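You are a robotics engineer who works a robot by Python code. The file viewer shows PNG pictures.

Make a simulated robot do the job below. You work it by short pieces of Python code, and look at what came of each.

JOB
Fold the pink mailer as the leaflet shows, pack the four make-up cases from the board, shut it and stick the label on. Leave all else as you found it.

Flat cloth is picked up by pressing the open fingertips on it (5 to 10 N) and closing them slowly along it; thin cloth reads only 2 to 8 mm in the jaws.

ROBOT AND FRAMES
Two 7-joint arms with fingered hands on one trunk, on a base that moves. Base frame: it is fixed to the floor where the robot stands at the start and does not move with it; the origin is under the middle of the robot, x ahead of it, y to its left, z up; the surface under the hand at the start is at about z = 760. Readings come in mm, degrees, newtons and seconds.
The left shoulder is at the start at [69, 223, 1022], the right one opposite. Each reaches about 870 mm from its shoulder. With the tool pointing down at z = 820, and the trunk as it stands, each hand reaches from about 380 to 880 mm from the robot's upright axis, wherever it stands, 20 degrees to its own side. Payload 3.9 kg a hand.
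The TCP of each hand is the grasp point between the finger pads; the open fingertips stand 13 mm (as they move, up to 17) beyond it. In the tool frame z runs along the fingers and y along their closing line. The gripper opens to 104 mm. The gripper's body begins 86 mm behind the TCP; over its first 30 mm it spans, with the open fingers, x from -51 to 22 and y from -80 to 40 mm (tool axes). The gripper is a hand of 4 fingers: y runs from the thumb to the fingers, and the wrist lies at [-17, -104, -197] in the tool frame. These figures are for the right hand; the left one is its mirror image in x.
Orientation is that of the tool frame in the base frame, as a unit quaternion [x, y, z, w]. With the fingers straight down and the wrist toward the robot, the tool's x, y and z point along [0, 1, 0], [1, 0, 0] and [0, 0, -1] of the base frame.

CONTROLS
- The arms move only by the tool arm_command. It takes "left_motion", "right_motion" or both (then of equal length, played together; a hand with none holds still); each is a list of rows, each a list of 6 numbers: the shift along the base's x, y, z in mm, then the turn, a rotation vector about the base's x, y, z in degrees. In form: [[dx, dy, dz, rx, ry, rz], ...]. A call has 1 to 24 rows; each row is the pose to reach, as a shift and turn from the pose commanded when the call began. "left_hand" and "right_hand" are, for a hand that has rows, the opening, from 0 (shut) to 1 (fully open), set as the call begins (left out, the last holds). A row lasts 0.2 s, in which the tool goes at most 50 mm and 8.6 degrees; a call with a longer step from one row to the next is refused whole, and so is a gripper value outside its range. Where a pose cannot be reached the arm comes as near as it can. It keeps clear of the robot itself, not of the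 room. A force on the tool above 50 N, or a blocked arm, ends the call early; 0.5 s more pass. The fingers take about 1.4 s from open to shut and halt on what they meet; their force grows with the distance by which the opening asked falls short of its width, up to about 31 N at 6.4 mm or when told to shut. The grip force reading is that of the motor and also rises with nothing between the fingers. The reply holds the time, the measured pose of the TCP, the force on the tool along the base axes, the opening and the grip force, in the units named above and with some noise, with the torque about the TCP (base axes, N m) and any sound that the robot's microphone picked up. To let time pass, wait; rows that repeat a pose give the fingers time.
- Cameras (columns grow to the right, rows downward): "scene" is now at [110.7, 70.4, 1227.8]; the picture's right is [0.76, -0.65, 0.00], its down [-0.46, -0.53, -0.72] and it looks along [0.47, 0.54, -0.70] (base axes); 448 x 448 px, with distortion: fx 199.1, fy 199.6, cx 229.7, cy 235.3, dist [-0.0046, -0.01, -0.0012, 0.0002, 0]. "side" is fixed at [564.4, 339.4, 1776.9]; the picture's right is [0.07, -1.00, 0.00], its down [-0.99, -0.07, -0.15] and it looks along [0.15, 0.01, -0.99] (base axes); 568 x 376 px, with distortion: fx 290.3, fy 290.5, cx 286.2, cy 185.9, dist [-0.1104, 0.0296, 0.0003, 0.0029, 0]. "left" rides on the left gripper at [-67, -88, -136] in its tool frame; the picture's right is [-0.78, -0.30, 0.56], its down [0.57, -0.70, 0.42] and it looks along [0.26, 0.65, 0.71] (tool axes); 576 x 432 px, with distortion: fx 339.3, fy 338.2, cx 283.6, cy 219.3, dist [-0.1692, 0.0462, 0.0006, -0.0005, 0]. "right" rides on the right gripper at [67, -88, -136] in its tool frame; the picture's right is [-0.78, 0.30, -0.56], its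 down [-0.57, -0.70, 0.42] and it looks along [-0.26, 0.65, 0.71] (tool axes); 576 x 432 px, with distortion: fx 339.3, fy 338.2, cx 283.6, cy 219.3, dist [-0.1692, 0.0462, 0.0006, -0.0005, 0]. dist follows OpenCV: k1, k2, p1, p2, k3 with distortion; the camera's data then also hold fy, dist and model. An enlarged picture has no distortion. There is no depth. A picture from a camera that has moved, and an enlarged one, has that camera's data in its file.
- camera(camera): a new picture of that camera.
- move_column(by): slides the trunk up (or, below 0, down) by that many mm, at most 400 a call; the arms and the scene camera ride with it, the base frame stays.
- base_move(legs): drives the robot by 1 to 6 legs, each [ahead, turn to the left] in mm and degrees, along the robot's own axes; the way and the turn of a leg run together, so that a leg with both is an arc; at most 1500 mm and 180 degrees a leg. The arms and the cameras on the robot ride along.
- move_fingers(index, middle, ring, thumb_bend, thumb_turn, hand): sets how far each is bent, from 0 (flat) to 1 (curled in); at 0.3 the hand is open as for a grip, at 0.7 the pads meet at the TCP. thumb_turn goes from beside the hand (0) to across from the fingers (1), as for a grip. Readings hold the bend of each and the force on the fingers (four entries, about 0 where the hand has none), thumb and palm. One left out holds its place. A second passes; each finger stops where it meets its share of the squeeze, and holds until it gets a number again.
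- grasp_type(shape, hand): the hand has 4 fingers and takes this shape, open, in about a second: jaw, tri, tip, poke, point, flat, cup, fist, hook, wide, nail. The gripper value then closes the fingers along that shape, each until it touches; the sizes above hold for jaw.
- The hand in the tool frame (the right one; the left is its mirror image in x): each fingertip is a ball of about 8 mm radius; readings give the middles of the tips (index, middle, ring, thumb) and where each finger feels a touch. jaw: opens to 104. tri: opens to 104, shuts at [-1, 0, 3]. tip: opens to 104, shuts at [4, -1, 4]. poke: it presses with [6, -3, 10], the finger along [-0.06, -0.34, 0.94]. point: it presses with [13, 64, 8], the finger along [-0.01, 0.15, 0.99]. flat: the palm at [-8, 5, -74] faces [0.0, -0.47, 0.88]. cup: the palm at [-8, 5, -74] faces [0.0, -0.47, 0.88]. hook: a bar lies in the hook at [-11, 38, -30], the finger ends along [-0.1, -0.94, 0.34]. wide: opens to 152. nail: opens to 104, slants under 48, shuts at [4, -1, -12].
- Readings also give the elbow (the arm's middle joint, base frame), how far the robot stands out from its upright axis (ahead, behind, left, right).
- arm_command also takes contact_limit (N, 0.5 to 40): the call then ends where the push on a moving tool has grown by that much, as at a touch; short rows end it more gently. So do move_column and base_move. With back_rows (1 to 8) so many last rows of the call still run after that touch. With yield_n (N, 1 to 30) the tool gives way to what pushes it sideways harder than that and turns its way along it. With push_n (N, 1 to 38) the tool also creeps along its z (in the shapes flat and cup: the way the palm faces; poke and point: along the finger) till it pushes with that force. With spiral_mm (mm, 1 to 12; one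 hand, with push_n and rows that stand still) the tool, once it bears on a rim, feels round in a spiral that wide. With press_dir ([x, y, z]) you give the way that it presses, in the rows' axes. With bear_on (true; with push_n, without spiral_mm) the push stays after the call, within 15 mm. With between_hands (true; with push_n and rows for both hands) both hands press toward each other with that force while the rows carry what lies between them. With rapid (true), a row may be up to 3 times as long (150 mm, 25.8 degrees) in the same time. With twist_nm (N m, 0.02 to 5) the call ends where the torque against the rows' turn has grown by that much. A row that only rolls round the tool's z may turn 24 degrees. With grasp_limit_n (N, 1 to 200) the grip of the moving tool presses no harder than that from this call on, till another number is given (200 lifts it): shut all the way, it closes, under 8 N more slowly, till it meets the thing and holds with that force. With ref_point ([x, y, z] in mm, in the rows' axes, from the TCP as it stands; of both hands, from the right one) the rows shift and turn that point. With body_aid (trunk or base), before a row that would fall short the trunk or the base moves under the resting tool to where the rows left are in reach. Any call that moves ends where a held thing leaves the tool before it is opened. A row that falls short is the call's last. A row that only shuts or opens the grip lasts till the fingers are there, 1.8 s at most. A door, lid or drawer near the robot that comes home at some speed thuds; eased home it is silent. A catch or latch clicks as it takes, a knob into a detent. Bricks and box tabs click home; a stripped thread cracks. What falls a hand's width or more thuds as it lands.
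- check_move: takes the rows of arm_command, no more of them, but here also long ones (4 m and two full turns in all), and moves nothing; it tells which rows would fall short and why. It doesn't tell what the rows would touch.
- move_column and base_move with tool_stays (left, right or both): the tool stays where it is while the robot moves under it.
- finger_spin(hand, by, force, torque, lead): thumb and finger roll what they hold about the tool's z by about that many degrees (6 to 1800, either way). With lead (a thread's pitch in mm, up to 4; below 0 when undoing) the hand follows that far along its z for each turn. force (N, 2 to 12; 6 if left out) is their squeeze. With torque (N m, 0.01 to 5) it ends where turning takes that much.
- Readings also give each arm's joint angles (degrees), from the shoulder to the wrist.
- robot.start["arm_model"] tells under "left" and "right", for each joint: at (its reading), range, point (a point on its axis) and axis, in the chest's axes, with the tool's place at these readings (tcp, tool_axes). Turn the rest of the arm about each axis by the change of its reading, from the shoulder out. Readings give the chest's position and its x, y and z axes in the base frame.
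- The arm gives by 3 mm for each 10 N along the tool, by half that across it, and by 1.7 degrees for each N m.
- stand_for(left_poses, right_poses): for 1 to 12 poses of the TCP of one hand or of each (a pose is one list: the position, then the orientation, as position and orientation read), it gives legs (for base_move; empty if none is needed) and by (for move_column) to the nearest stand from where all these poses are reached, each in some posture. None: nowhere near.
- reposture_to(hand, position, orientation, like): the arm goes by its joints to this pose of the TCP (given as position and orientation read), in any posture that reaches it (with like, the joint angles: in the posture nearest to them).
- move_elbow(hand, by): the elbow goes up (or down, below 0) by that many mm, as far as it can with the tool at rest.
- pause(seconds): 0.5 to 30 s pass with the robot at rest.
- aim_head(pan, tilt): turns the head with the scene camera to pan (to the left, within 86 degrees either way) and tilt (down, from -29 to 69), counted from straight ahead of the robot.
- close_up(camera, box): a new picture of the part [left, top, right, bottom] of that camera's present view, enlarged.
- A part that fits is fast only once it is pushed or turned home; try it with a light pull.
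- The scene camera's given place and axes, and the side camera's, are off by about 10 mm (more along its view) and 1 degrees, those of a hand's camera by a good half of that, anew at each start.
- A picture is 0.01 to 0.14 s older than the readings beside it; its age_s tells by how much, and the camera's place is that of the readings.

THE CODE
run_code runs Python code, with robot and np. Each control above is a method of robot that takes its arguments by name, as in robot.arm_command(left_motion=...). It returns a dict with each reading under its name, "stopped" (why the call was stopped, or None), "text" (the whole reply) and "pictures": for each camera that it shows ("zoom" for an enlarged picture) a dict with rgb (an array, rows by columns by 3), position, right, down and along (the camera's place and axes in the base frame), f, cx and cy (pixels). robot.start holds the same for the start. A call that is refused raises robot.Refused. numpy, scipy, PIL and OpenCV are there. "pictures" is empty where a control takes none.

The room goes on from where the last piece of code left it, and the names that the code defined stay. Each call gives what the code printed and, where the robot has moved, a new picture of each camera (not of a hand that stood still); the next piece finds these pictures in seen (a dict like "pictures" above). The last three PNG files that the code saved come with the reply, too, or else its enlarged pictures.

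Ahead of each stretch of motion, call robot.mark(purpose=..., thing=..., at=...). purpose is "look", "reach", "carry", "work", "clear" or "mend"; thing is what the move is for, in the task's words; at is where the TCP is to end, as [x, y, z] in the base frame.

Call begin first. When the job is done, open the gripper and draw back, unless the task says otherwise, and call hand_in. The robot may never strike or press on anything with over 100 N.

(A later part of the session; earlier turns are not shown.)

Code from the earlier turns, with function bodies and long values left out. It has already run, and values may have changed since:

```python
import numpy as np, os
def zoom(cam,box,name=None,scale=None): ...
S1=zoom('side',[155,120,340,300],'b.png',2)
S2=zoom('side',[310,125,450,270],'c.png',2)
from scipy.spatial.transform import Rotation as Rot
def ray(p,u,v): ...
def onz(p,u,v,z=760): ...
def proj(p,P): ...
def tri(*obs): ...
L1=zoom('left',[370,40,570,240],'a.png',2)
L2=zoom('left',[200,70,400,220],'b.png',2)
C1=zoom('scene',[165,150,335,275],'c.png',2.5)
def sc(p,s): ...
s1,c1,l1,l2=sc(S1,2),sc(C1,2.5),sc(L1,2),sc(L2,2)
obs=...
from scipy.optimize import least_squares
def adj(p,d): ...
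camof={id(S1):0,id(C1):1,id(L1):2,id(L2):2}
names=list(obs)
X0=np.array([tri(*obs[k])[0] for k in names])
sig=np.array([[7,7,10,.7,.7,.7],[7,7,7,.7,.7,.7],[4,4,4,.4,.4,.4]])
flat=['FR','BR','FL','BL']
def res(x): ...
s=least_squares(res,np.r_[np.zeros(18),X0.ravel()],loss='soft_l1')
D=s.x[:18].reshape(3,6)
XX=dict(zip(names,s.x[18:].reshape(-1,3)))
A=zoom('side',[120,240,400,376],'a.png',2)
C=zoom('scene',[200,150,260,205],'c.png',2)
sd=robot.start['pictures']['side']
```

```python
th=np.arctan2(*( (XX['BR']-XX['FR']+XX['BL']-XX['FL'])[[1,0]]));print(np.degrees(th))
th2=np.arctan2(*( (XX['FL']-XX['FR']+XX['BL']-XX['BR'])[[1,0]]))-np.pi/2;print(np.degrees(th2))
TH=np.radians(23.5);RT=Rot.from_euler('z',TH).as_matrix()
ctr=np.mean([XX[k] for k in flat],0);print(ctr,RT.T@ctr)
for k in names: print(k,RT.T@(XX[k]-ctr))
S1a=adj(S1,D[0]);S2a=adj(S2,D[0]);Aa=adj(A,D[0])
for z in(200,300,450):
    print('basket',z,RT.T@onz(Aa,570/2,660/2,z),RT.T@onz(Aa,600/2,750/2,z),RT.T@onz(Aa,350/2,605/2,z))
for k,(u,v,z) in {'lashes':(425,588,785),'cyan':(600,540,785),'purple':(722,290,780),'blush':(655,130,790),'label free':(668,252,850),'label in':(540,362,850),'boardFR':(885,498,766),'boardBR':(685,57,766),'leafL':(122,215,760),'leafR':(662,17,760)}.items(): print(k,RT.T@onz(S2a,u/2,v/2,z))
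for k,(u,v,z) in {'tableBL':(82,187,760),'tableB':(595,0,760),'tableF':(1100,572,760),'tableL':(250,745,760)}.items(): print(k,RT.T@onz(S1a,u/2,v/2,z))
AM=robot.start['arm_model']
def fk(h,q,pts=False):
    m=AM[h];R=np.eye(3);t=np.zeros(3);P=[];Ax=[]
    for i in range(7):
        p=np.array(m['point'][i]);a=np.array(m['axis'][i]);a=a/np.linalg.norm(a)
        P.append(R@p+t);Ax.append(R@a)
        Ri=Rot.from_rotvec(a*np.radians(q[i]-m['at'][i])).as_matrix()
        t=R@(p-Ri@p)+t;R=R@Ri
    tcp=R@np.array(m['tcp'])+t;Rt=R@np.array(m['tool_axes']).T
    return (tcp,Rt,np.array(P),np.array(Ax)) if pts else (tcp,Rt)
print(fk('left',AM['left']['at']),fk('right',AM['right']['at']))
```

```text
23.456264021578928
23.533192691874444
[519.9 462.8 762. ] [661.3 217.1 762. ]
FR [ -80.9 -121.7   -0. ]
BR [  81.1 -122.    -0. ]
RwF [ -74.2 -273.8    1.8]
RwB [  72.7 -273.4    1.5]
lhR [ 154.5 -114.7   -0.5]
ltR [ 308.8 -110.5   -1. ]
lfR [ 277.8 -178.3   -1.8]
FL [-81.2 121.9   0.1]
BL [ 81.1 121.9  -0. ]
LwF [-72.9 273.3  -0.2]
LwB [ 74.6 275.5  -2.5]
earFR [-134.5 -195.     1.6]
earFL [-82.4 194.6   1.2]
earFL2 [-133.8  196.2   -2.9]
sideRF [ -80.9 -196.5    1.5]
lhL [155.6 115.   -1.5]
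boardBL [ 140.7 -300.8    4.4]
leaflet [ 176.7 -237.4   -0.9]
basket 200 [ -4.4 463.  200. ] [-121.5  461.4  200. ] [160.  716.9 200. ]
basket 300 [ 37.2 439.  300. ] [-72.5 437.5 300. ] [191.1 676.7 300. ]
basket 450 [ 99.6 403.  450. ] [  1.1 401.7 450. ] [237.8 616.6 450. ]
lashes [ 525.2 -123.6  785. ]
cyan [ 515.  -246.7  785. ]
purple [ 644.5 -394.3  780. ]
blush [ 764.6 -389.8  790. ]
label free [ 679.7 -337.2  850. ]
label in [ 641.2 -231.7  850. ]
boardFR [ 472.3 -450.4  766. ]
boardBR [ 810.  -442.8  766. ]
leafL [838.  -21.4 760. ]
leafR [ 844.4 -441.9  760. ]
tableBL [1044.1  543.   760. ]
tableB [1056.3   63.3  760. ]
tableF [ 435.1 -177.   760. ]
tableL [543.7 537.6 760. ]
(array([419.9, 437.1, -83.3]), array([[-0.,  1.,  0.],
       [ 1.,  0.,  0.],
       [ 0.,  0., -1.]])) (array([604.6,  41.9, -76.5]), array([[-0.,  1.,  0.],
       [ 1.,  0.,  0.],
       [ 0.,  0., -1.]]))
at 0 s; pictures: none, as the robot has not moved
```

```python
R0=np.array([[0,1,0],[1,0,0],[0,0,-1.]])
def Rtool(psi,pitch=0,roll=0):
    # T frame; psi yaw of tool y; pitch>0: tool z leans toward the fingers side (forward); roll about the horizontal forward axis
    return Rot.from_euler('z',psi,degrees=True).as_matrix()@Rot.from_euler('x',roll,degrees=True).as_matrix()@Rot.from_euler('y',-pitch,degrees=True).as_matrix()@R0
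def ik(h,p,R,q0,iters=60,reg=0.0):
    rg=np.array(AM[h]['range']);q=np.array(q0,float)
    for it in range(iters):
        t,Rt,P,Ax=fk(h,q,True)
        e=np.r_[p-t,200*Rot.from_matrix(R@Rt.T).as_rotvec()]
        if np.linalg.norm(e)<0.3: break
        J=np.vstack([np.cross(Ax,t-P).T,200*Ax.T])
        w=np.ones(7)
        for _ in range(2):
            Jw=J*w;dq=w*(Jw.T@np.linalg.solve(Jw@Jw.T+100*np.eye(6),e))
            w=np.where(((q<=rg[:,0]+1.01)&(dq<0))|((q>=rg[:,1]-1.01)&(dq>0)),0,w)
        dq=np.degrees(dq);dq*=min(1,20/max(1e-9,abs(dq).max()))
        q=np.clip(q+dq,rg[:,0]+1,rg[:,1]-1)
    return q,np.linalg.norm(e)
rng=np.random.default_rng(0)
def sols(h,pT,R,st,n=10):
    X0,Y0,hd,zc=st;Rz=Rot.from_euler('z',hd,degrees=True).as_matrix()
    p=Rz.T@(np.array(pT)-[X0,Y0,zc]);Rr=Rz.T@R;rg=np.array(AM[h]['range']);out=[]
    for i in range(n):
        q0=AM[h]['at'] if i==0 else rg[:,0]+(rg[:,1]-rg[:,0])*(0.15+0.7*rng.random(7))
        q,e=ik(h,p,Rr,q0,40)
        if e<1: out.append((np.min(np.minimum(q-rg[:,0],rg[:,1]-q)),q,fk(h,q,True)[2][3][2]+zc))
    return out
BC=np.array([661.3,217.1,760])
keys=[('right',(-130,-20,5),15,0),('right',(-20,-60,10),30,0),('right',(0,-250,5),90,0),('right',(0,-60,30),90,0),('right',(0,-150,140),90,0),('right',(110,-180,40),70,0),('right',(100,-607,30),-20,0),('right',(150,0,200),30,30),
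('left',(-20,40,10),-40,0),('left',(0,250,5),-90,0),('left',(0,60,30),-90,0),('left',(120,180,10),-70,0)]
import time
for st in [(150,90,0,1021),(150,90,10,1021),(150,90,10,1150),(150,130,5,1100)]:
    t0=time.time();print(st)
    for h,p,psi,pit in keys:
        o=sols(h,BC+p,Rtool(psi,pit),st,6)
        o.sort(key=lambda a:-a[0])
        print('  ',h,p,psi,len(o),(round(o[0][0]),np.round(o[0][1]),round(o[0][2])) if o else None)
    print(time.time()-t0)
```

```text
(150, 90, 0, 1021)
   right (-130, -20, 5) 15 3 (27, array([  87.,   31.,  -80.,  117., -129.,   83.,  -87.]), 1042)
   right (-20, -60, 10) 30 5 (38, array([  80.,   45.,  -76.,  106., -123.,   61., -124.]), 1029)
   right (0, -250, 5) 90 5 (51, array([ 64.,  70., -74.,  93., -57.,  56., 112.]), 1017)
   right (0, -60, 30) 90 3 (39, array([ 53.,  31., -45., 105.,  77., -76., -21.]), 893)
   right (0, -150, 140) 90 1 (15, array([  49.,   29.,  -21.,  111.,   81., -100.,  -22.]), 886)
   right (110, -180, 40) 70 3 (25, array([  46.,   19.,   -7.,   72., -125.,   90.,  132.]), 856)
   right (100, -607, 30) -20 6 (44, array([ 24.,  82., -29., 100.,  56., -59.,  49.]), 988)
   right (150, 0, 200) 30 3 (33, array([  90.,   40.,  -68.,   85., -131.,   45., -128.]), 1078)
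   left (-20, 40, 10) -40 3 (11, array([ 12.,  52., -18., 133.,  53., -76.,  11.]), 846)
   left (0, 250, 5) -90 3 (41, array([ 56.,  87., -76.,  75., -39.,  74.,  75.]), 1045)
   left (0, 60, 30) -90 5 (33, array([ 76.,  82., -78., 111., 127., -55., -58.]), 1079)
   left (120, 180, 10) -70 4 (53, array([ 70.,  70., -88.,  61., -36.,  62.,  96.]), 1035)
1.5857412815093994
(150, 90, 10, 1021)
   right (-130, -20, 5) 15 4 (20, array([  84.,   41.,  -80.,  124., -130.,   87.,  -82.]), 1045)
   right (-20, -60, 10) 30 5 (29, array([  76.,   59.,  -75.,  115., -124.,   63., -118.]), 1039)
   right (0, -250, 5) 90 5 (23, array([ 28.,  78., -30., 121., 104., -63., -41.]), 976)
   right (0, -60, 30) 90 3 (34, array([ 75.,  60., -80.,  95., -65.,  47., 138.]), 1037)
   right (0, -150, 140) 90 3 (4, array([-57., 143.,  51.,  98., -20.,  48., 109.]), 1178)
   right (110, -180, 40) 70 4 (40, array([ 81.,  72., -92.,  85., -51.,  43., 132.]), 1071)
   right (100, -607, 30) -20 6 (41, array([ -5.,  66.,  12., 103.,  46., -71.,  38.]), 910)
   right (150, 0, 200) 30 4 (36, array([ 64.,  45., -54., 108.,  24., -61.,  61.]), 966)
   left (-20, 40, 10) -40 2 (18, array([ 29.,  47., -34., 126.,  53., -74.,  11.]), 855)
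   left (0, 250, 5) -90 5 (30, array([ 73.,  73., -78.,  82., 134., -74., -85.]), 1055)
   left (0, 60, 30) -90 5 (40, array([ 54.,  56., -46., 103., 105., -75., -49.]), 960)
   left (120, 180, 10) -70 4 (31, array([ 55.,  39., -29.,  66.,  87., -84., -56.]), 928)
1.1490659713745117
(150, 90, 10, 1150)
   right (-130, -20, 5) 15 2 (17, array([  73.,   34.,  -92.,  115., -147.,   80.,  -77.]), 1101)
   right (-20, -60, 10) 30 4 (27, array([ 46.,  48., -79., 117.,  17., -63.,  74.]), 1022)
   right (0, -250, 5) 90 5 (52, array([ 42.,  74., -71.,  92., -57.,  44., 100.]), 1101)
   right (0, -60, 30) 90 3 (47, array([  75.,   53., -100.,   88.,  -53.,   29.,  122.]), 1140)
   right (0, -150, 140) 90 4 (24, array([ 31.,  53., -29., 120.,  83., -76., -26.]), 1014)
   right (110, -180, 40) 70 5 (41, array([ 27.,  32., -21.,  94.,  59., -74., -31.]), 942)
   right (100, -607, 30) -20 5 (31, array([ 24.,   8.,  47.,  89.,  -3., -75., -12.]), 900)
   right (150, 0, 200) 30 4 (40, array([ 84.,  52., -99., 104.,   4., -43., 106.]), 1180)
   left (-20, 40, 10) -40 2 (30, array([ 17.,  38., -39., 114.,  41., -63.,   1.]), 931)
   left (0, 250, 5) -90 6 (45, array([ 58.,  59., -85.,  54., -41.,  70.,  66.]), 1093)
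   left (0, 60, 30) -90 4 (46, array([  74.,   54., -101.,   77.,  -37.,   49.,   86.]), 1137)
   left (120, 180, 10) -70 5 (46, array([ 56.,  36., -47.,  51.,  98., -69., -70.]), 1048)
1.3458430767059326
(150, 130, 5, 1100)
   right (-130, -20, 5) 15 5 (21, array([  77.,   40.,  -88.,  123., -142.,   80.,  -82.]), 1079)
   right (-20, -60, 10) 30 3 (31, array([  70.,   55.,  -80.,  111., -133.,   54., -119.]), 1082)
   right (0, -250, 5) 90 4 (47, array([ 25.,  62., -34.,  89., -79.,  68., 108.]), 981)
   right (0, -60, 30) 90 3 (42, array([ 61.,  52., -71.,  88., -74.,  50., 130.]), 1041)
   right (0, -150, 140) 90 2 (26, array([ 39.,  55., -28., 118.,  92., -79., -28.]), 996)
   right (110, -180, 40) 70 6 (44, array([ 56.,  58., -63.,  75., -71.,  51., 128.]), 1043)
   right (100, -607, 30) -20 5 (49, array([ 59.,  97., -93.,  95.,  58., -27.,  65.]), 1152)
   right (150, 0, 200) 30 3 (22, array([  80.,   53.,  -71.,   97., -142.,   41., -118.]), 1128)
   left (-20, 40, 10) -40 5 (21, array([ 18.,  42., -37., 123.,  39., -68.,  11.]), 892)
   left (0, 250, 5) -90 5 (36, array([ 36.,  62., -43.,  67., -68.,  79.,  84.]), 1005)
   left (0, 60, 30) -90 4 (32, array([ 33.,  41., -30., 104.,  82., -83., -48.]), 930)
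   left (120, 180, 10) -70 5 (45, array([ 51.,  45., -45.,  48., -76.,  70., 102.]), 998)
1.1869454383850098
at 0 s; pictures: none, as the robot has not moved
```

```python
ST=dict(robot.start)
def upd(r):
    global ST
    for k,v in r.items():
        if k!='pictures': ST[k]=v
    return r
robot.mark(purpose='reach',thing='pink mailer',at=[500,480,1070])
r=upd(robot.move_column(by=130))
r=upd(robot.base_move(legs=[[0,59],[172,0],[0,-26]]))
print(r['text'])
r=upd(robot.aim_head(pan=3,tilt=48))
```

```text
time_s: 7.9
left_position: [212.0, 740.0, 1068.8]
left_orientation: [0.484, 0.875, 0.0, 0.001]
left_contact_force: [-0.7, -0.5, -0.1]
left_ft_torque: [0.01, -0.02, 0.0]
left_gripper_width: 103.9
left_finger_force: 0.1
left_shape: jaw
left_bend: [0.3, 0.3, 0.3, 0.3, 0.98]
left_finger forces: [0.0, 0.0, 0.0, 0.0, 0.0, 0.0]
left_fingertips: [[-13.0, 59.6, 3.0], [11.3, 59.7, 4.0], [35.0, 60.2, 0.0], [0.1, -60.0, 0.8]]
left_joint angles: [-4.1, 56.4, 39.8, 133.8, 68.4, -102.3, 18.4]
left_elbow: [-96.0, 591.8, 1007.1]
right_position: [581.1, 504.7, 1075.5]
right_orientation: [0.483, 0.875, 0.0, 0.0]
right_contact_force: [-0.2, 0.9, -0.7]
right_ft_torque: [0.03, 0.0, 0.02]
right_gripper_width: 103.7
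right_finger_force: 0.0
right_shape: jaw
right_bend: [0.3, 0.3, 0.3, 0.3, 0.98]
right_finger forces: [0.0, 0.0, 0.0, 0.0, 0.0, 0.0]
right_fingertips: [[11.6, 59.3, 3.1], [-10.7, 59.5, 3.7], [-35.0, 59.4, 0.0], [0.4, -60.3, 1.6]]
right_joint angles: [96.2, 40.2, -67.7, 81.4, -111.7, 82.4, -118.0]
right_elbow: [552.5, 100.4, 1239.3]
trunk travel left (down, up): [-605.0, 335.0]
robot x, y, heading: [83.9, 144.9, 32.5]
stands out: [682.0, 243.0, 548.0, 356.0]
chest position: [90.5, 147.1, 1152.0]
chest axes: [[0.846, 0.5331, -0.0002], [-0.5331, 0.846, 0.0004], [0.0003, -0.0002, 1.0]]
head pan, tilt: [49.3, 44.2]
at 9 s; pictures: scene, right, left, side
```

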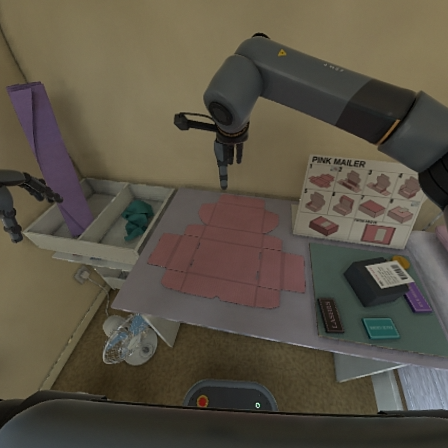

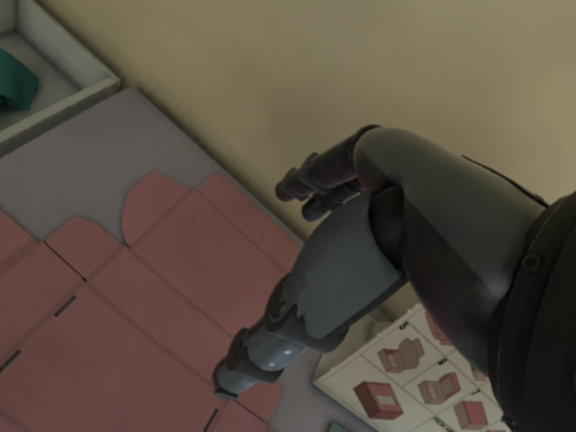

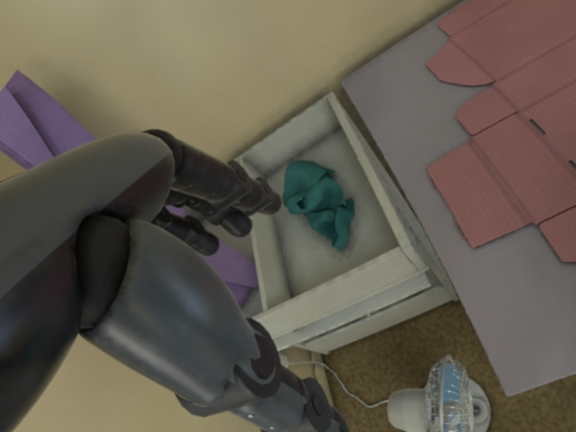

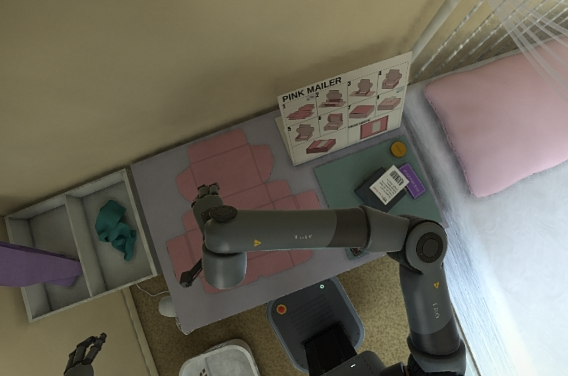

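```python
P2=dict(seen)
C2=zoom('scene',[140,165,315,320],'a.png',2.5)
L3=zoom('left',[376,0,576,270],'b.png',2.5)
R3=zoom('right',[0,150,376,432],'c.png',2)
ST2=dict(ST)
```

```text
at 9 s; pictures: a.png, b.png, c.png
```

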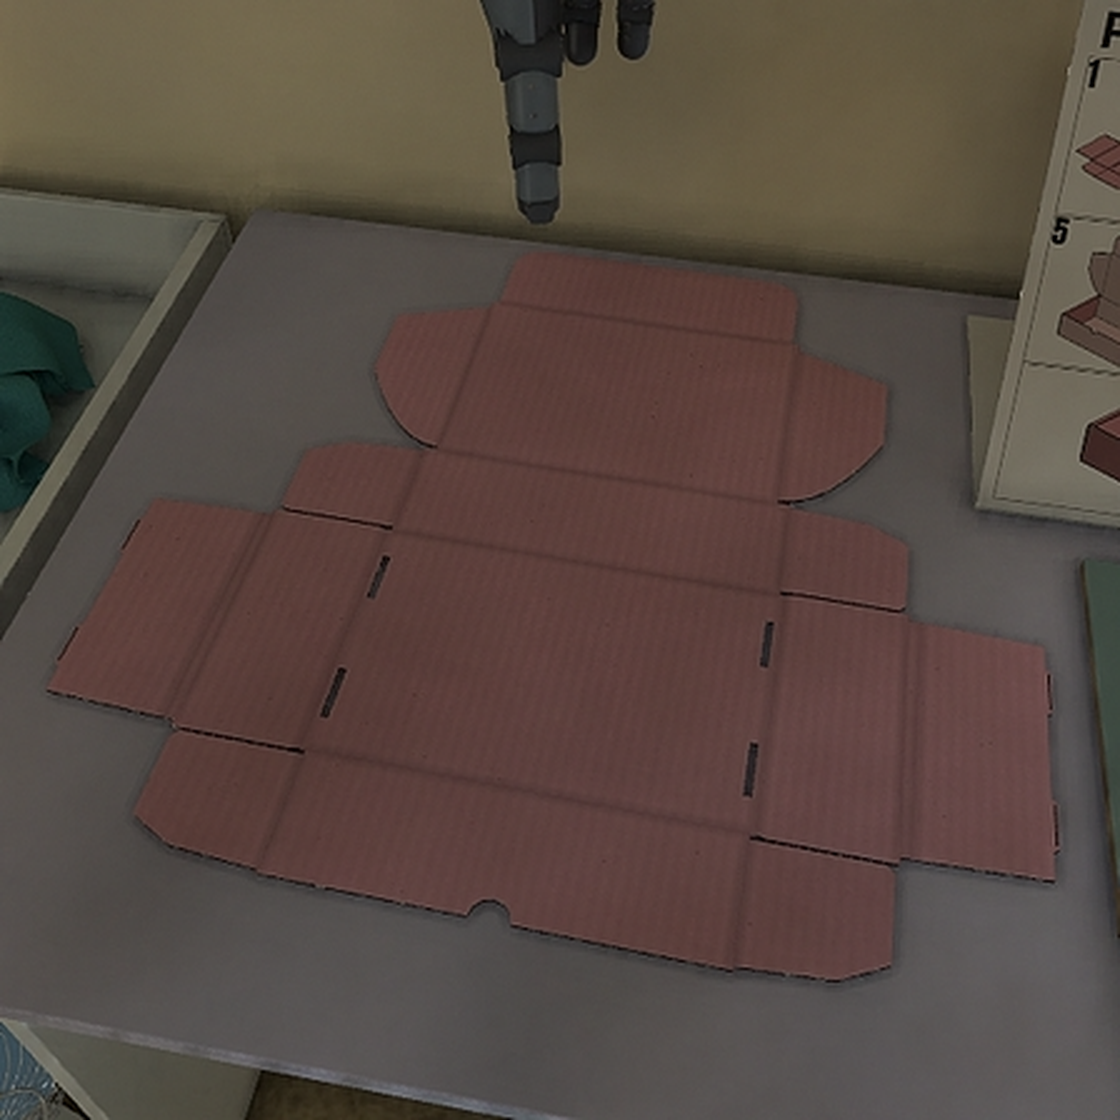

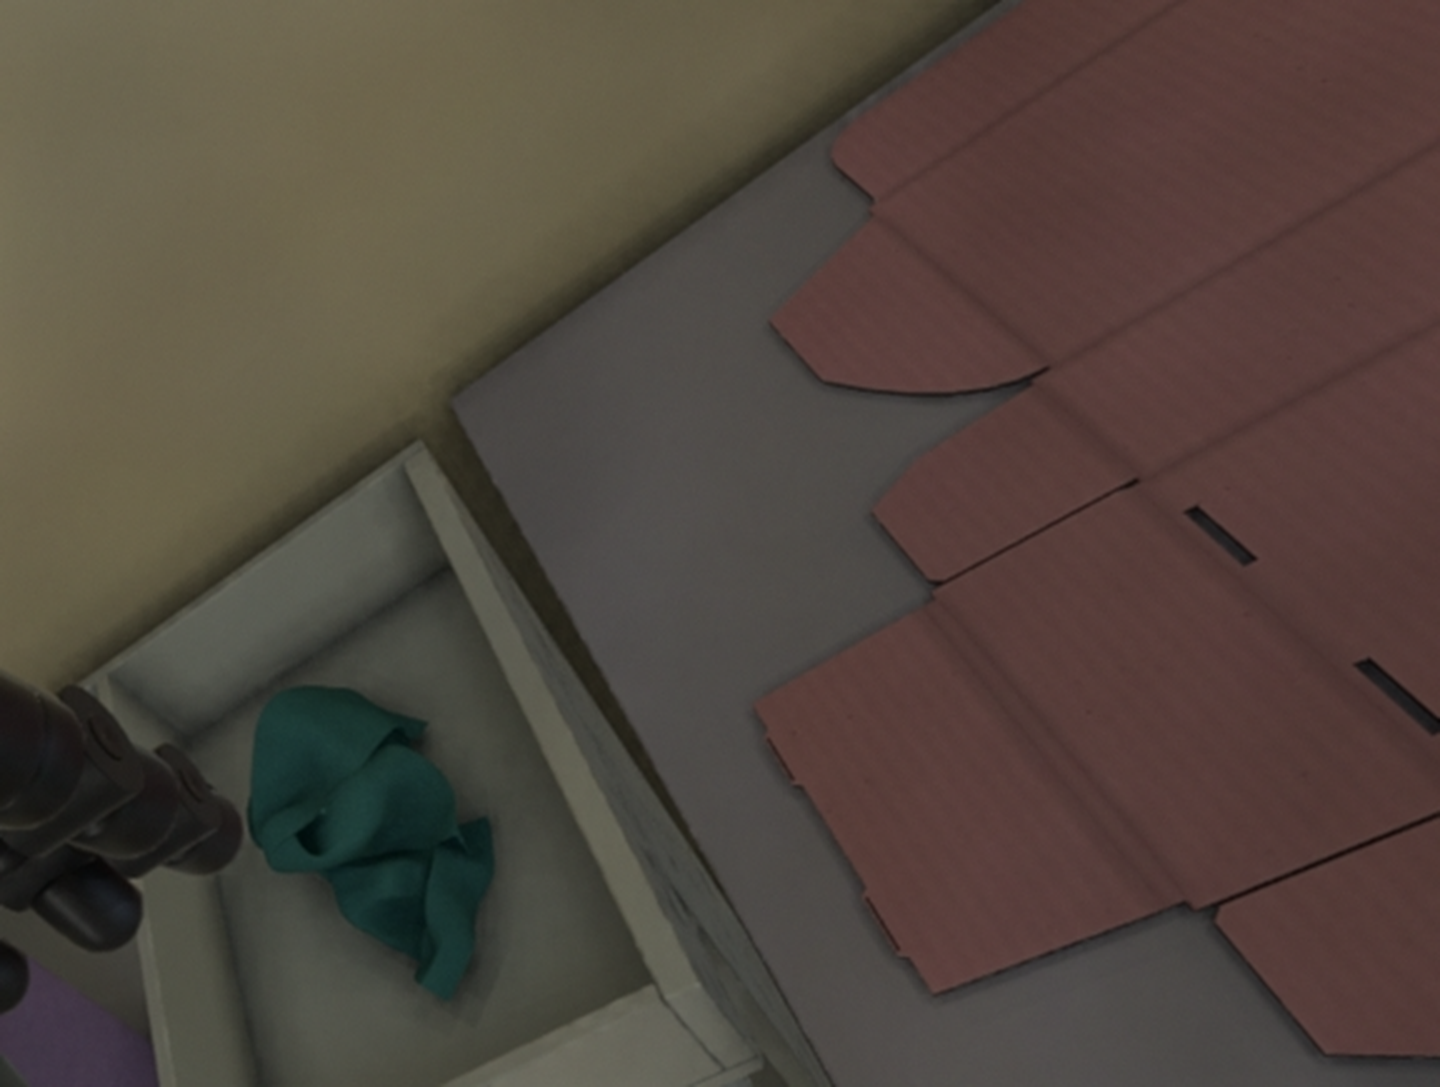

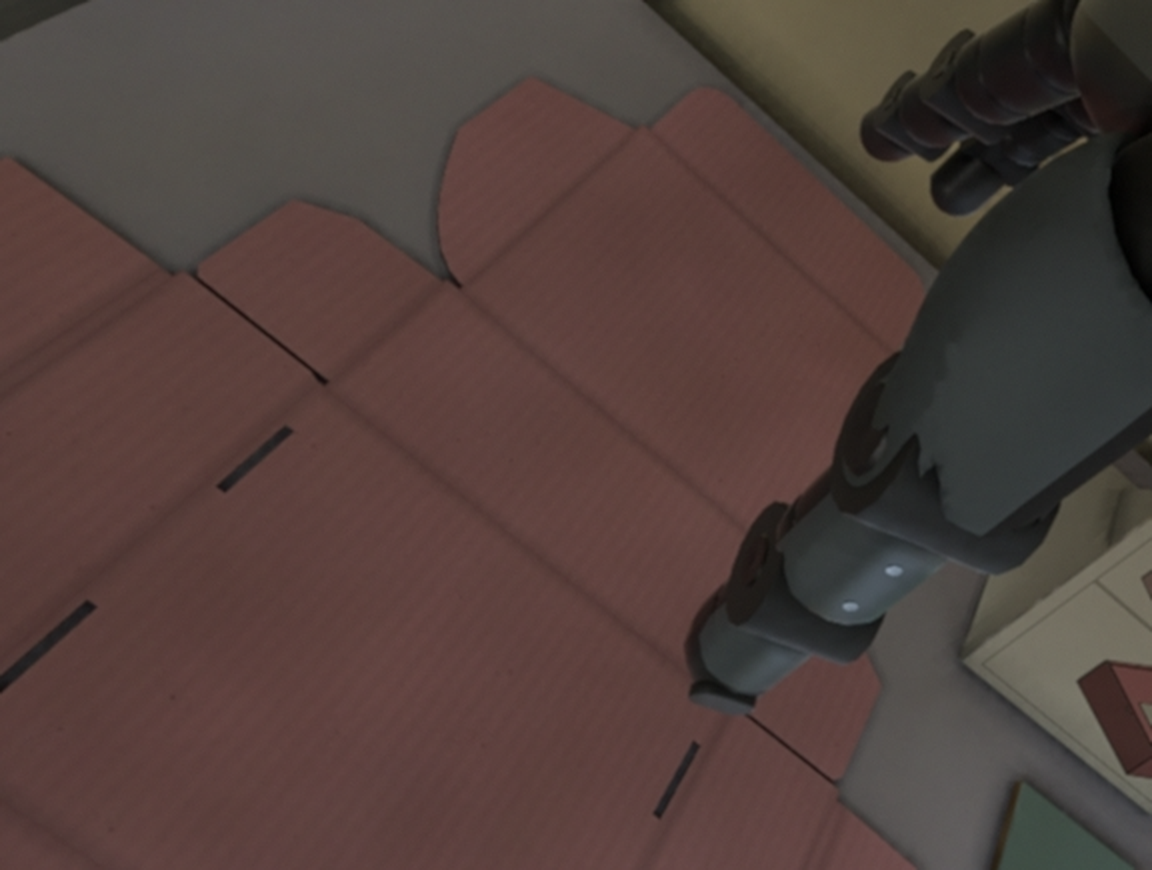

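```python
def adjc(p,d):
    q=dict(p);B=np.array([p['right'],p['down'],p['along']]).T
    q['position']=np.array(p['position'])+B@d[:3]
    B2=B@Rot.from_rotvec(np.radians(d[3:6])).as_matrix()
    q['right'],q['down'],q['along']=B2.T
    return q
def tips(st,h):
    return np.array(st[h+'_position'])+Rot.from_quat(st[h+'_orientation']).apply(np.array(st[h+'_fingertips']))
c2,l3,r3,c0=sc(C2,2.5),sc(L3,2.5),sc(R3,2),sc(C,2)
for k,o in {'FR':[c2(751,838)],'BR':[c2(781,593)],'RwF':[c2(1055,880)],'RwB':[c2(1045,647)],'lhR':[c2(779,501)],'ltR':[c2(794,346)],'lfR':[c2(888,384)],
 'FL':[c2(304,751)],'BL':[c2(392,527),l3(1138,481),r3(327,382)],'LwF':[c2(48,690),l3(934,993)],'LwB':[c2(156,498),l3(754,706),r3(11,157)],'lhL':[c2(437,447),l3(1048,369),r3(461,286)],
 'earFR':[c2(891,965)],'earFL2':[c2(136,815),l3(1324,1053)],'leaflet':[c2(976,507),r3(964,660)],'boardBL':[c2(1085,560),r3(1022,782)]}.items(): obs[k]+=o
obs['lfL']=[s1(281,240),c2(396,318),l3(770,322),r3(531,77)]
obs['ltL']=[s1(342,186),c2(499,303),l3(873,205),r3(643,127)]
obs['tabBL']=[s1(82,187),c2(257,211),l3(452,403)]
obs['fwR']=[c2(735,970),c1(644,840)];obs['fwL']=[c2(257,874),c1(206,684)]
obs['notchL']=[c2(467,914),c1(391,751)];obs['notchR']=[c2(511,924),c1(431,766)]
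del obs['earFL']
camof={id(S1):0,id(C1):1,id(C2):1,id(C):1,id(L1):2,id(L2):2,id(L3):2,id(R3):3}
tl0=tips(robot.start,'left');tr2=tips(ST2,'right');tl2=tips(ST2,'left')
known=[(tl0[3],c0(183,733)),(tl0[0],c0(700,538)),(tl0[1],c0(617,497)),(tl0[2],c0(541,433)),(tr2[3],c2(538,205)),(tr2[1],c2(581,50)),(tr2[2],c2(633,42)),(tr2[0],r3(888,135)),(tr2[1],r3(958,187)),(tl2[0],l3(203,833)),(tl2[1],l3(97,908))]
sig=np.array([[7,7,12,.7,.7,.7],[7,7,12,.7,.7,.7],[4,4,6,.4,.4,.4],[4,4,6,.4,.4,.4]])
def BA():
    names=list(obs);X0=np.array([tri(*obs[k])[0] for k in names])
    def res(x):
        D=x[:24].reshape(4,6);zt=x[24];X=x[25:].reshape(-1,3);r=list((D/sig).ravel());cache={}
        def g(p):
            if id(p) not in cache: cache[id(p)]=adjc(p,D[camof[id(p)]])
            return cache[id(p)]
        for k,P in zip(names,X):
            for p,u,v in obs[k]: r+=list((proj(g(p),P)[0]-[u,v])/0.8)
            if k in flat: r.append((P[2]-zt)/0.3)
        for P,(p,u,v) in known: r+=list((proj(g(p),P)[0]-[u,v])/(p['f']/200.))
        return np.array(r)
    s=least_squares(res,np.r_[np.zeros(24),762,X0.ravel()],loss='soft_l1')
    return s.x[:24].reshape(4,6),s.x[24],dict(zip(names,s.x[25:].reshape(-1,3)))
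DC,zt,XX=BA();print(np.round(DC,2).tolist(),zt)
ctr=np.mean([XX[k] for k in flat],0);print(ctr,RT.T@ctr)
for k in XX: print(k,RT.T@(XX[k]-ctr),[np.round(proj(adjc(p,DC[camof[id(p)]]),XX[k])[0]-[u,v],1).tolist() for p,u,v in obs[k]])
for P,(p,u,v) in known: print(proj(adjc(p,DC[camof[id(p)]]),P)[0]-[u,v],p['f'])
```

```text
[[1.15, -1.24, 4.5, -0.36, 0.46, 0.28], [-5.62, -3.78, -12.61, -0.85, 0.48, -0.09], [1.48, -2.07, 16.63, -0.07, -0.72, -0.04], [7.83, 5.13, -9.68, -0.04, 0.05, -0.25]] 760.9802514183286
[528.7 465.9 761. ] [670.6 216.5 761. ]
FR [ -82.  -121.9    0. ] [[0.5, 0.2], [-0.3, 0.3], [-0.2, 0.1], [0.9, -0.0]]
BR [  80.  -122.2   -0. ] [[0.3, 0.5], [-0.2, 0.1], [-0.1, 0.6], [-0.2, -0.4], [0.7, 0.3]]
RwF [ -74.7 -273.7    1. ] [[1.0, 0.3], [-0.5, 0.2], [-0.2, -0.1], [0.1, 0.1]]
RwB [  72.5 -274.     0.3] [[-1.2, -0.5], [-0.0, 0.2], [0.5, -0.2], [-0.5, -0.4]]
lhR [ 154.3 -115.    -1.1] [[-1.8, 0.1], [-0.5, 0.3], [-0.1, -0.2], [1.2, 0.5]]
ltR [ 309.1 -110.6   -1.4] [[-1.7, 0.2], [-0.8, 0.6], [0.2, -0.2], [0.8, -1.0]]
lfR [ 278.1 -178.4   -2.2] [[0.4, 0.3], [1.5, -1.1], [-0.3, 0.5], [0.7, 1.1]]
FL [-80.3 122.1   0. ] [[0.0, -0.6], [-0.1, 0.6], [-0.2, 0.0]]
BL [ 82.3 122.1  -0. ] [[0.1, -0.4], [-0.2, -0.1], [-0.3, 0.1], [0.2, -0.5], [-0.3, -0.1]]
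LwF [-71.  275.6  -1. ] [[-1.1, -0.1], [-0.4, 0.4], [0.2, -0.3], [0.3, -0.0]]
LwB [ 75.8 275.7  -1.6] [[-0.6, 0.3], [0.5, 0.1], [0.1, 0.3], [-0.4, -0.4], [-0.1, 0.3]]
earFR [-135.4 -194.6    1.9] [[0.3, 1.1], [-0.0, 0.0], [-0.1, 0.1], [0.6, -0.1]]
earFL2 [-132.3  196.5   -2.6] [[0.3, -0.7], [-0.0, -0.1], [-0.3, -0.5], [0.1, 0.3]]
sideRF [ -81.8 -196.4    1.5] [[0.6, -1.1], [-0.7, -0.3], [0.1, 0.0]]
lhL [156.1 113.8  -1.1] [[1.3, -0.5], [-0.8, 0.1], [-0.4, 0.1], [0.0, -0.2], [-0.0, -0.1]]
boardBL [ 140.4 -300.6    3.6] [[0.0, 0.1], [-0.3, 0.4], [0.3, 0.2], [0.7, 0.3]]
leaflet [ 175.7 -237.6   -0.9] [[-0.2, 0.5], [-0.3, 0.5], [-0.0, -0.7], [0.8, -0.1], [-0.8, -0.7]]
lfL [280.9 176.2  -2.9] [[-0.4, 0.2], [1.5, -0.8], [0.0, 0.2], [-0.2, 0.2]]
ltL [308.6 110.4  -0.7] [[-0.0, 0.0], [-1.2, -0.4], [0.5, 0.5], [0.7, -0.1]]
tabBL [387.3 327.6  -7.1] [[0.3, -0.0], [-0.1, -0.3], [-0.1, 0.1]]
fwR [-153.3 -121.     2.6] [[0.3, -0.1], [-0.3, 0.1]]
fwL [-152.7  120.2    1.8] [[0.4, -0.1], [-0.5, 0.0]]
notchL [-150.7   12.3   -1.1] [[0.1, -0.0], [-0.1, 0.0]]
notchR [-151.5  -10.2   -0.8] [[0.1, -0.0], [-0.1, 0.0]]
[-5.7 -5.3] 1485.8
[ 1.6 -1.5] 1485.8
[ 0.4 -3.2] 1485.8
[-0.3 -3.4] 1485.8
[ 0.1 -2.2] 507.5
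[-0.1 -1.2] 507.5
[ 0.9 -0.3] 507.5
[1.4 0.1] 448.5
[-0.2  0.7] 448.5
[ 3.6 -2.3] 463.5
[4.5 1.5] 463.5
at 9 s; pictures: none, as the robot has not moved
```

```python
from scipy.spatial.transform import Slerp
# work frame W: origin at the middle of the blank's base on the desk, x to the lid, y to the left
WO=np.array([526.5,465.0,760.0]);WR=Rot.from_euler('z',23.2,degrees=True).as_matrix()
def W2B(p): return WO+np.array(p,float)@WR.T
def B2W(p): return (np.array(p,float)-WO)@WR
CMD={h:(np.array(ST[h+'_position'],float),Rot.from_quat(ST[h+'_orientation']).as_matrix()) for h in('left','right')}
def curW(h): return B2W(CMD[h][0]),WR.T@CMD[h][1]
def measW(h): return B2W(ST[h+'_position']),WR.T@Rot.from_quat(ST[h+'_orientation']).as_matrix()
def tipsW(h): return B2W(tips(ST,h))
def pose(p,R,off=(0,0,0)):
    # pose whose tool-frame point off lies at p
    return np.array(p,float)-R@np.array(off,float),R
def nrows(a,b,step,ang):
    return max(np.linalg.norm(b[0]-a[0])/step,np.degrees(Rot.from_matrix(b[1]@a[1].T).magnitude())/ang)
def sample(h,wps,n=None,step=40,ang=7.5,start=None):
    ws=[start or curW(h)]+list(wps);c=np.r_[0,np.cumsum([max(1e-6,nrows(ws[i],ws[i+1],step,ang)) for i in range(len(ws)-1)])]
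    if n is None: n=max(1,int(np.ceil(c[-1]-1e-3)))
    sl=Slerp(c,Rot.from_matrix([w[1] for w in ws]));P=np.array([w[0] for w in ws]);out=[]
    for t in np.linspace(0,c[-1],n+1)[1:]:
        t=min(t,c[-1]);out.append((np.array([np.interp(t,c,P[:,j]) for j in range(3)]),sl(t).as_matrix()))
    return out
def torows(h,ps):
    p0,R0_=CMD[h]
    return [[float(x) for x in np.r_[W2B(p)-p0,np.degrees(Rot.from_matrix(WR@R@R0_.T).as_rotvec())]] for p,R in ps]
def plan(left=None,right=None,step=40,ang=7.5,raw=False):
    d={h:w for h,w in(('left',left),('right',right)) if w is not None}
    if raw: 
        n=max(len(w) for w in d.values());return {h:list(w)+[w[-1]]*(n-len(w)) for h,w in d.items()}
    n=max(len(sample(h,w,None,step,ang)) for h,w in d.items())
    return {h:sample(h,w,n,step,ang) for h,w in d.items()}
def chk(left=None,right=None,step=40,ang=7.5,raw=False):
    d=plan(left,right,step,ang,raw);n=len(next(iter(d.values())))
    if n>24:
        idx=np.unique(np.round(np.linspace(0,n-1,24)).astype(int));d={h:[v[i] for i in idx] for h,v in d.items()}
    r=robot.check_move(**{h+'_motion':torows(h,v) for h,v in d.items()});print(n,'rows:',r['text']);return r
def show(hs=('left','right')):
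    for h in hs:
        p,R=measW(h);print(h,'W',p,'cmd',curW(h)[0],'F',np.array(ST[h+'_contact_force'])@WR,'w',ST[h+'_gripper_width'],'ff',ST[h+'_finger forces'],'q',np.round(ST[h+'_joint angles']),'elb',B2W(ST[h+'_elbow']))
        print('   tipsW',tipsW(h).round(1).tolist(),'bend',ST[h+'_bend'])
def go(left=None,right=None,step=40,ang=7.5,raw=False,quiet=False,**kw):
    d=plan(left,right,step,ang,raw);n=len(next(iter(d.values())));nc=int(np.ceil(n/24));sz=int(np.ceil(n/nc))
    for i in range(0,n,sz):
        a={h+'_motion':torows(h,v[i:i+sz]) for h,v in d.items()}
        r=upd(robot.arm_command(**a,**kw))
        kw={k:v for k,v in kw.items() if k not in('left_hand','right_hand')}
        soft=r['stopped'] or 'push_n' in kw or 'yield_n' in kw
        for h,v in d.items():
            p,R=v[min(n,i+sz)-1];m=(np.array(r[h+'_position'],float),Rot.from_quat(r[h+'_orientation']).as_matrix())
            far=np.linalg.norm(W2B(p)-m[0])>12
            CMD[h]=m if (soft or far) else (W2B(p),WR@R)
            if far and not soft: print('FELL SHORT',h,W2B(p)-m[0])
        extra=[l for l in r['text'].split('\n') if not any(l.startswith(s) for s in('left_','right_','time_s','trunk','robot x','stands','chest','head'))]
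        extra+=[l for l in r['text'].split('\n') if l.split(':')[0] not in robot.start and l not in extra]
        if extra: print('>>',extra)
        if r['stopped']: print('STOPPED',r['stopped']);break
    if not quiet: show(d.keys())
    return r
def mark(purpose,thing,pW): robot.mark(purpose=purpose,thing=thing,at=[float(round(x,1)) for x in W2B(pW)])
CI={'side':0,'scene':1,'left':2,'right':3}
def cal(p,cam): return adjc(p,DC[CI[cam]])
show()
Lpre=pose((-10,135,45),Rtool(-80));Rpre=pose((-140,-45,60),Rtool(0))
chk(left=[Lpre],right=[Rpre])
```

```text
left W [-180.6  377.   308.6] cmd [-180.6  377.   308.6] F [-0.5  0.2  0.9] w 103.9 ff [0.0, 0.1, 0.1, 0.1, 0.0, 0.0] q [  -4.   56.   40.  134.   68. -102.   18.] elb [-522.2  361.8  247.1]
   tipsW [[-119.7, 373.4, 305.7], [-123.3, 397.4, 304.6], [-126.5, 420.9, 308.6], [-239.9, 367.8, 307.7]] bend [0.3, 0.3, 0.3, 0.3, 0.98]
right W [ 65.8  15.2 315.6] cmd [ 65.8  15.2 315.6] F [ 0.3  0.7 -0.1] w 103.7 ff [0.0, 0.0, 0.0, 0.1, 0.0, 0.0] q [  96.   40.  -68.   81. -112.   82. -118.] elb [-119.7 -345.4  479.3]
   tipsW [[122.6, 35.9, 312.5], [126.3, 13.9, 311.9], [130.0, -10.1, 315.6], [6.2, 6.2, 314.0]] bend [0.3, 0.3, 0.3, 0.3, 0.98]
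12 rows: every row is in reach
left fingertips at the last pose, as now bent (base frame): [[487.0, 529.0, 802.0], [507.0, 541.0, 801.0], [527.0, 554.0, 805.0], [432.0, 635.0, 804.0]]
right fingertips at the last pose, as now bent (base frame): [[464.0, 403.0, 817.0], [474.0, 382.0, 816.0], [483.0, 360.0, 820.0], [359.0, 345.0, 819.0]]
at 9 s; pictures: scene, side
```

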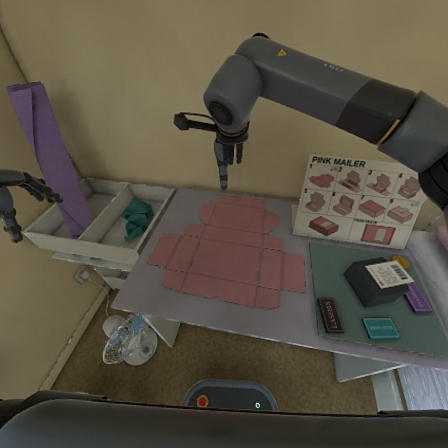

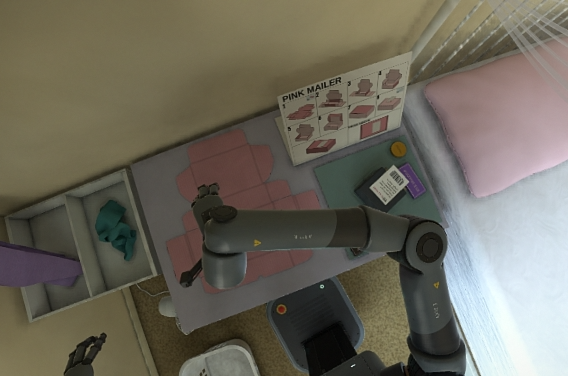

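```python
mark('reach','pink mailer: front wall',Rpre[0])
r=upd(robot.grasp_type(shape='nail',hand='right'));print(r['right_fingertips'],r['right_bend'])
r=go(left=[Lpre],right=[Rpre],right_hand=0.36)
print(r['right_fingertips'],r['right_bend'])
```

```text
[[12.1, 58.2, 2.5], [-10.2, -2.8, -44.4], [-30.6, -8.0, -52.3], [0.4, -60.3, 1.6]] [0.32, 0.92, 0.94, 0.3, 0.98]
>> ["left joints allow a turn about the tool's z of: [140.0, -170.0]", "right joints allow a turn about the tool's z of: [310.0, -80.0]"]
left W [ -9.2 134.3  44.2] cmd [-10. 135.  45.] F [ 0.4  0.1 -0.1] w 103.9 ff [0.0, 0.1, 0.0, 0.0, 0.0, 0.0] q [ 29.  41. -24.  96.  81. -83. -56.] elb [-356.3  302.9  212.2]
   tipsW [[-12.0, 73.4, 40.8], [11.9, 77.4, 39.9], [35.4, 80.8, 43.9], [-19.2, 193.5, 43.7]] bend [0.3, 0.3, 0.3, 0.3, 0.98]
right W [-140.7  -44.5   59.7] cmd [-140.  -45.   60.] F [ 0.3 -0.2 -0.8] w 38.0 ff [0.0, 0.1, 0.0, 0.1, 0.1, 0.1] q [  78.   36.  -88.  120. -138.   91.  -67.] elb [-116.6 -359.4  371.5]
   tipsW [[-115.1, -34.6, 71.8], [-144.8, -55.6, 105.9], [-148.3, -74.3, 113.3], [-168.1, -43.4, 72.3]] bend [0.67, 0.93, 0.95, 0.46, 1.0]
[[9.9, 25.6, -12.0], [-11.0, -4.0, -46.2], [-29.7, -7.5, -53.7], [1.1, -27.4, -12.7]] [0.67, 0.93, 0.95, 0.46, 1.0]
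at 13 s; pictures: scene, right, left, side
```

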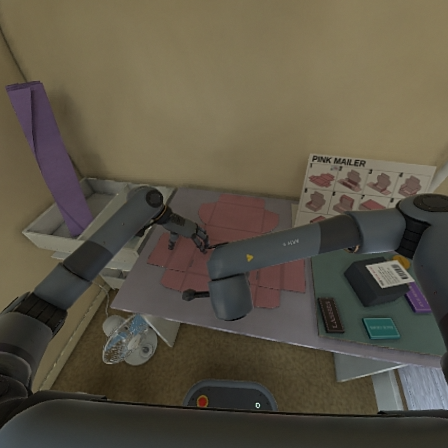

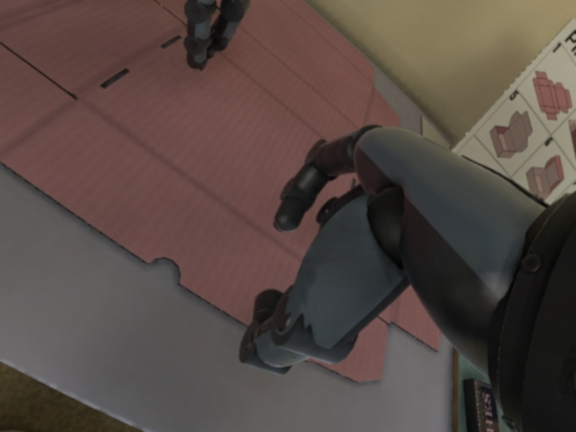

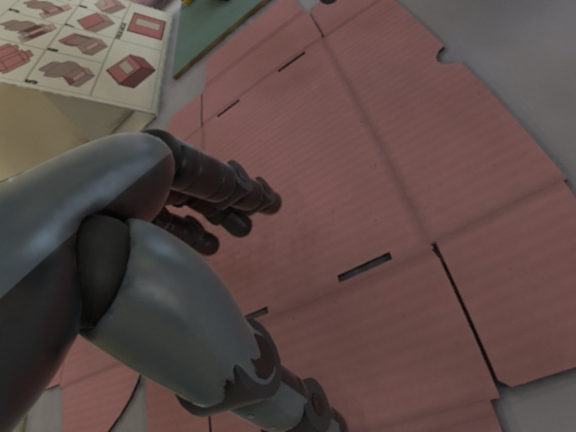

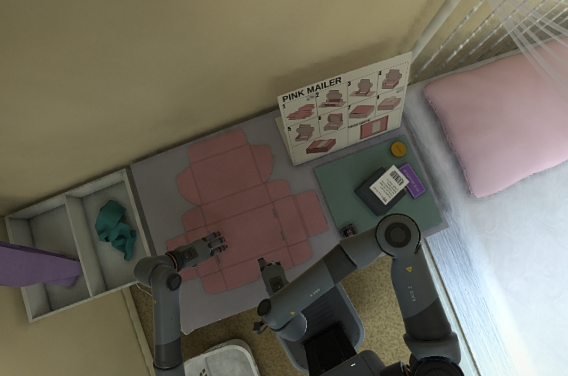

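```python
P3=dict(seen);ST3=dict(ST)
R4=zoom('right',[130,170,400,400],'a.png',2)
R5=zoom('right',[0,0,300,225],'b.png',2)
L4=zoom('left',[200,0,576,420],'c.png',2.4)
```

```text
at 13 s; pictures: a.png, b.png, c.png
```

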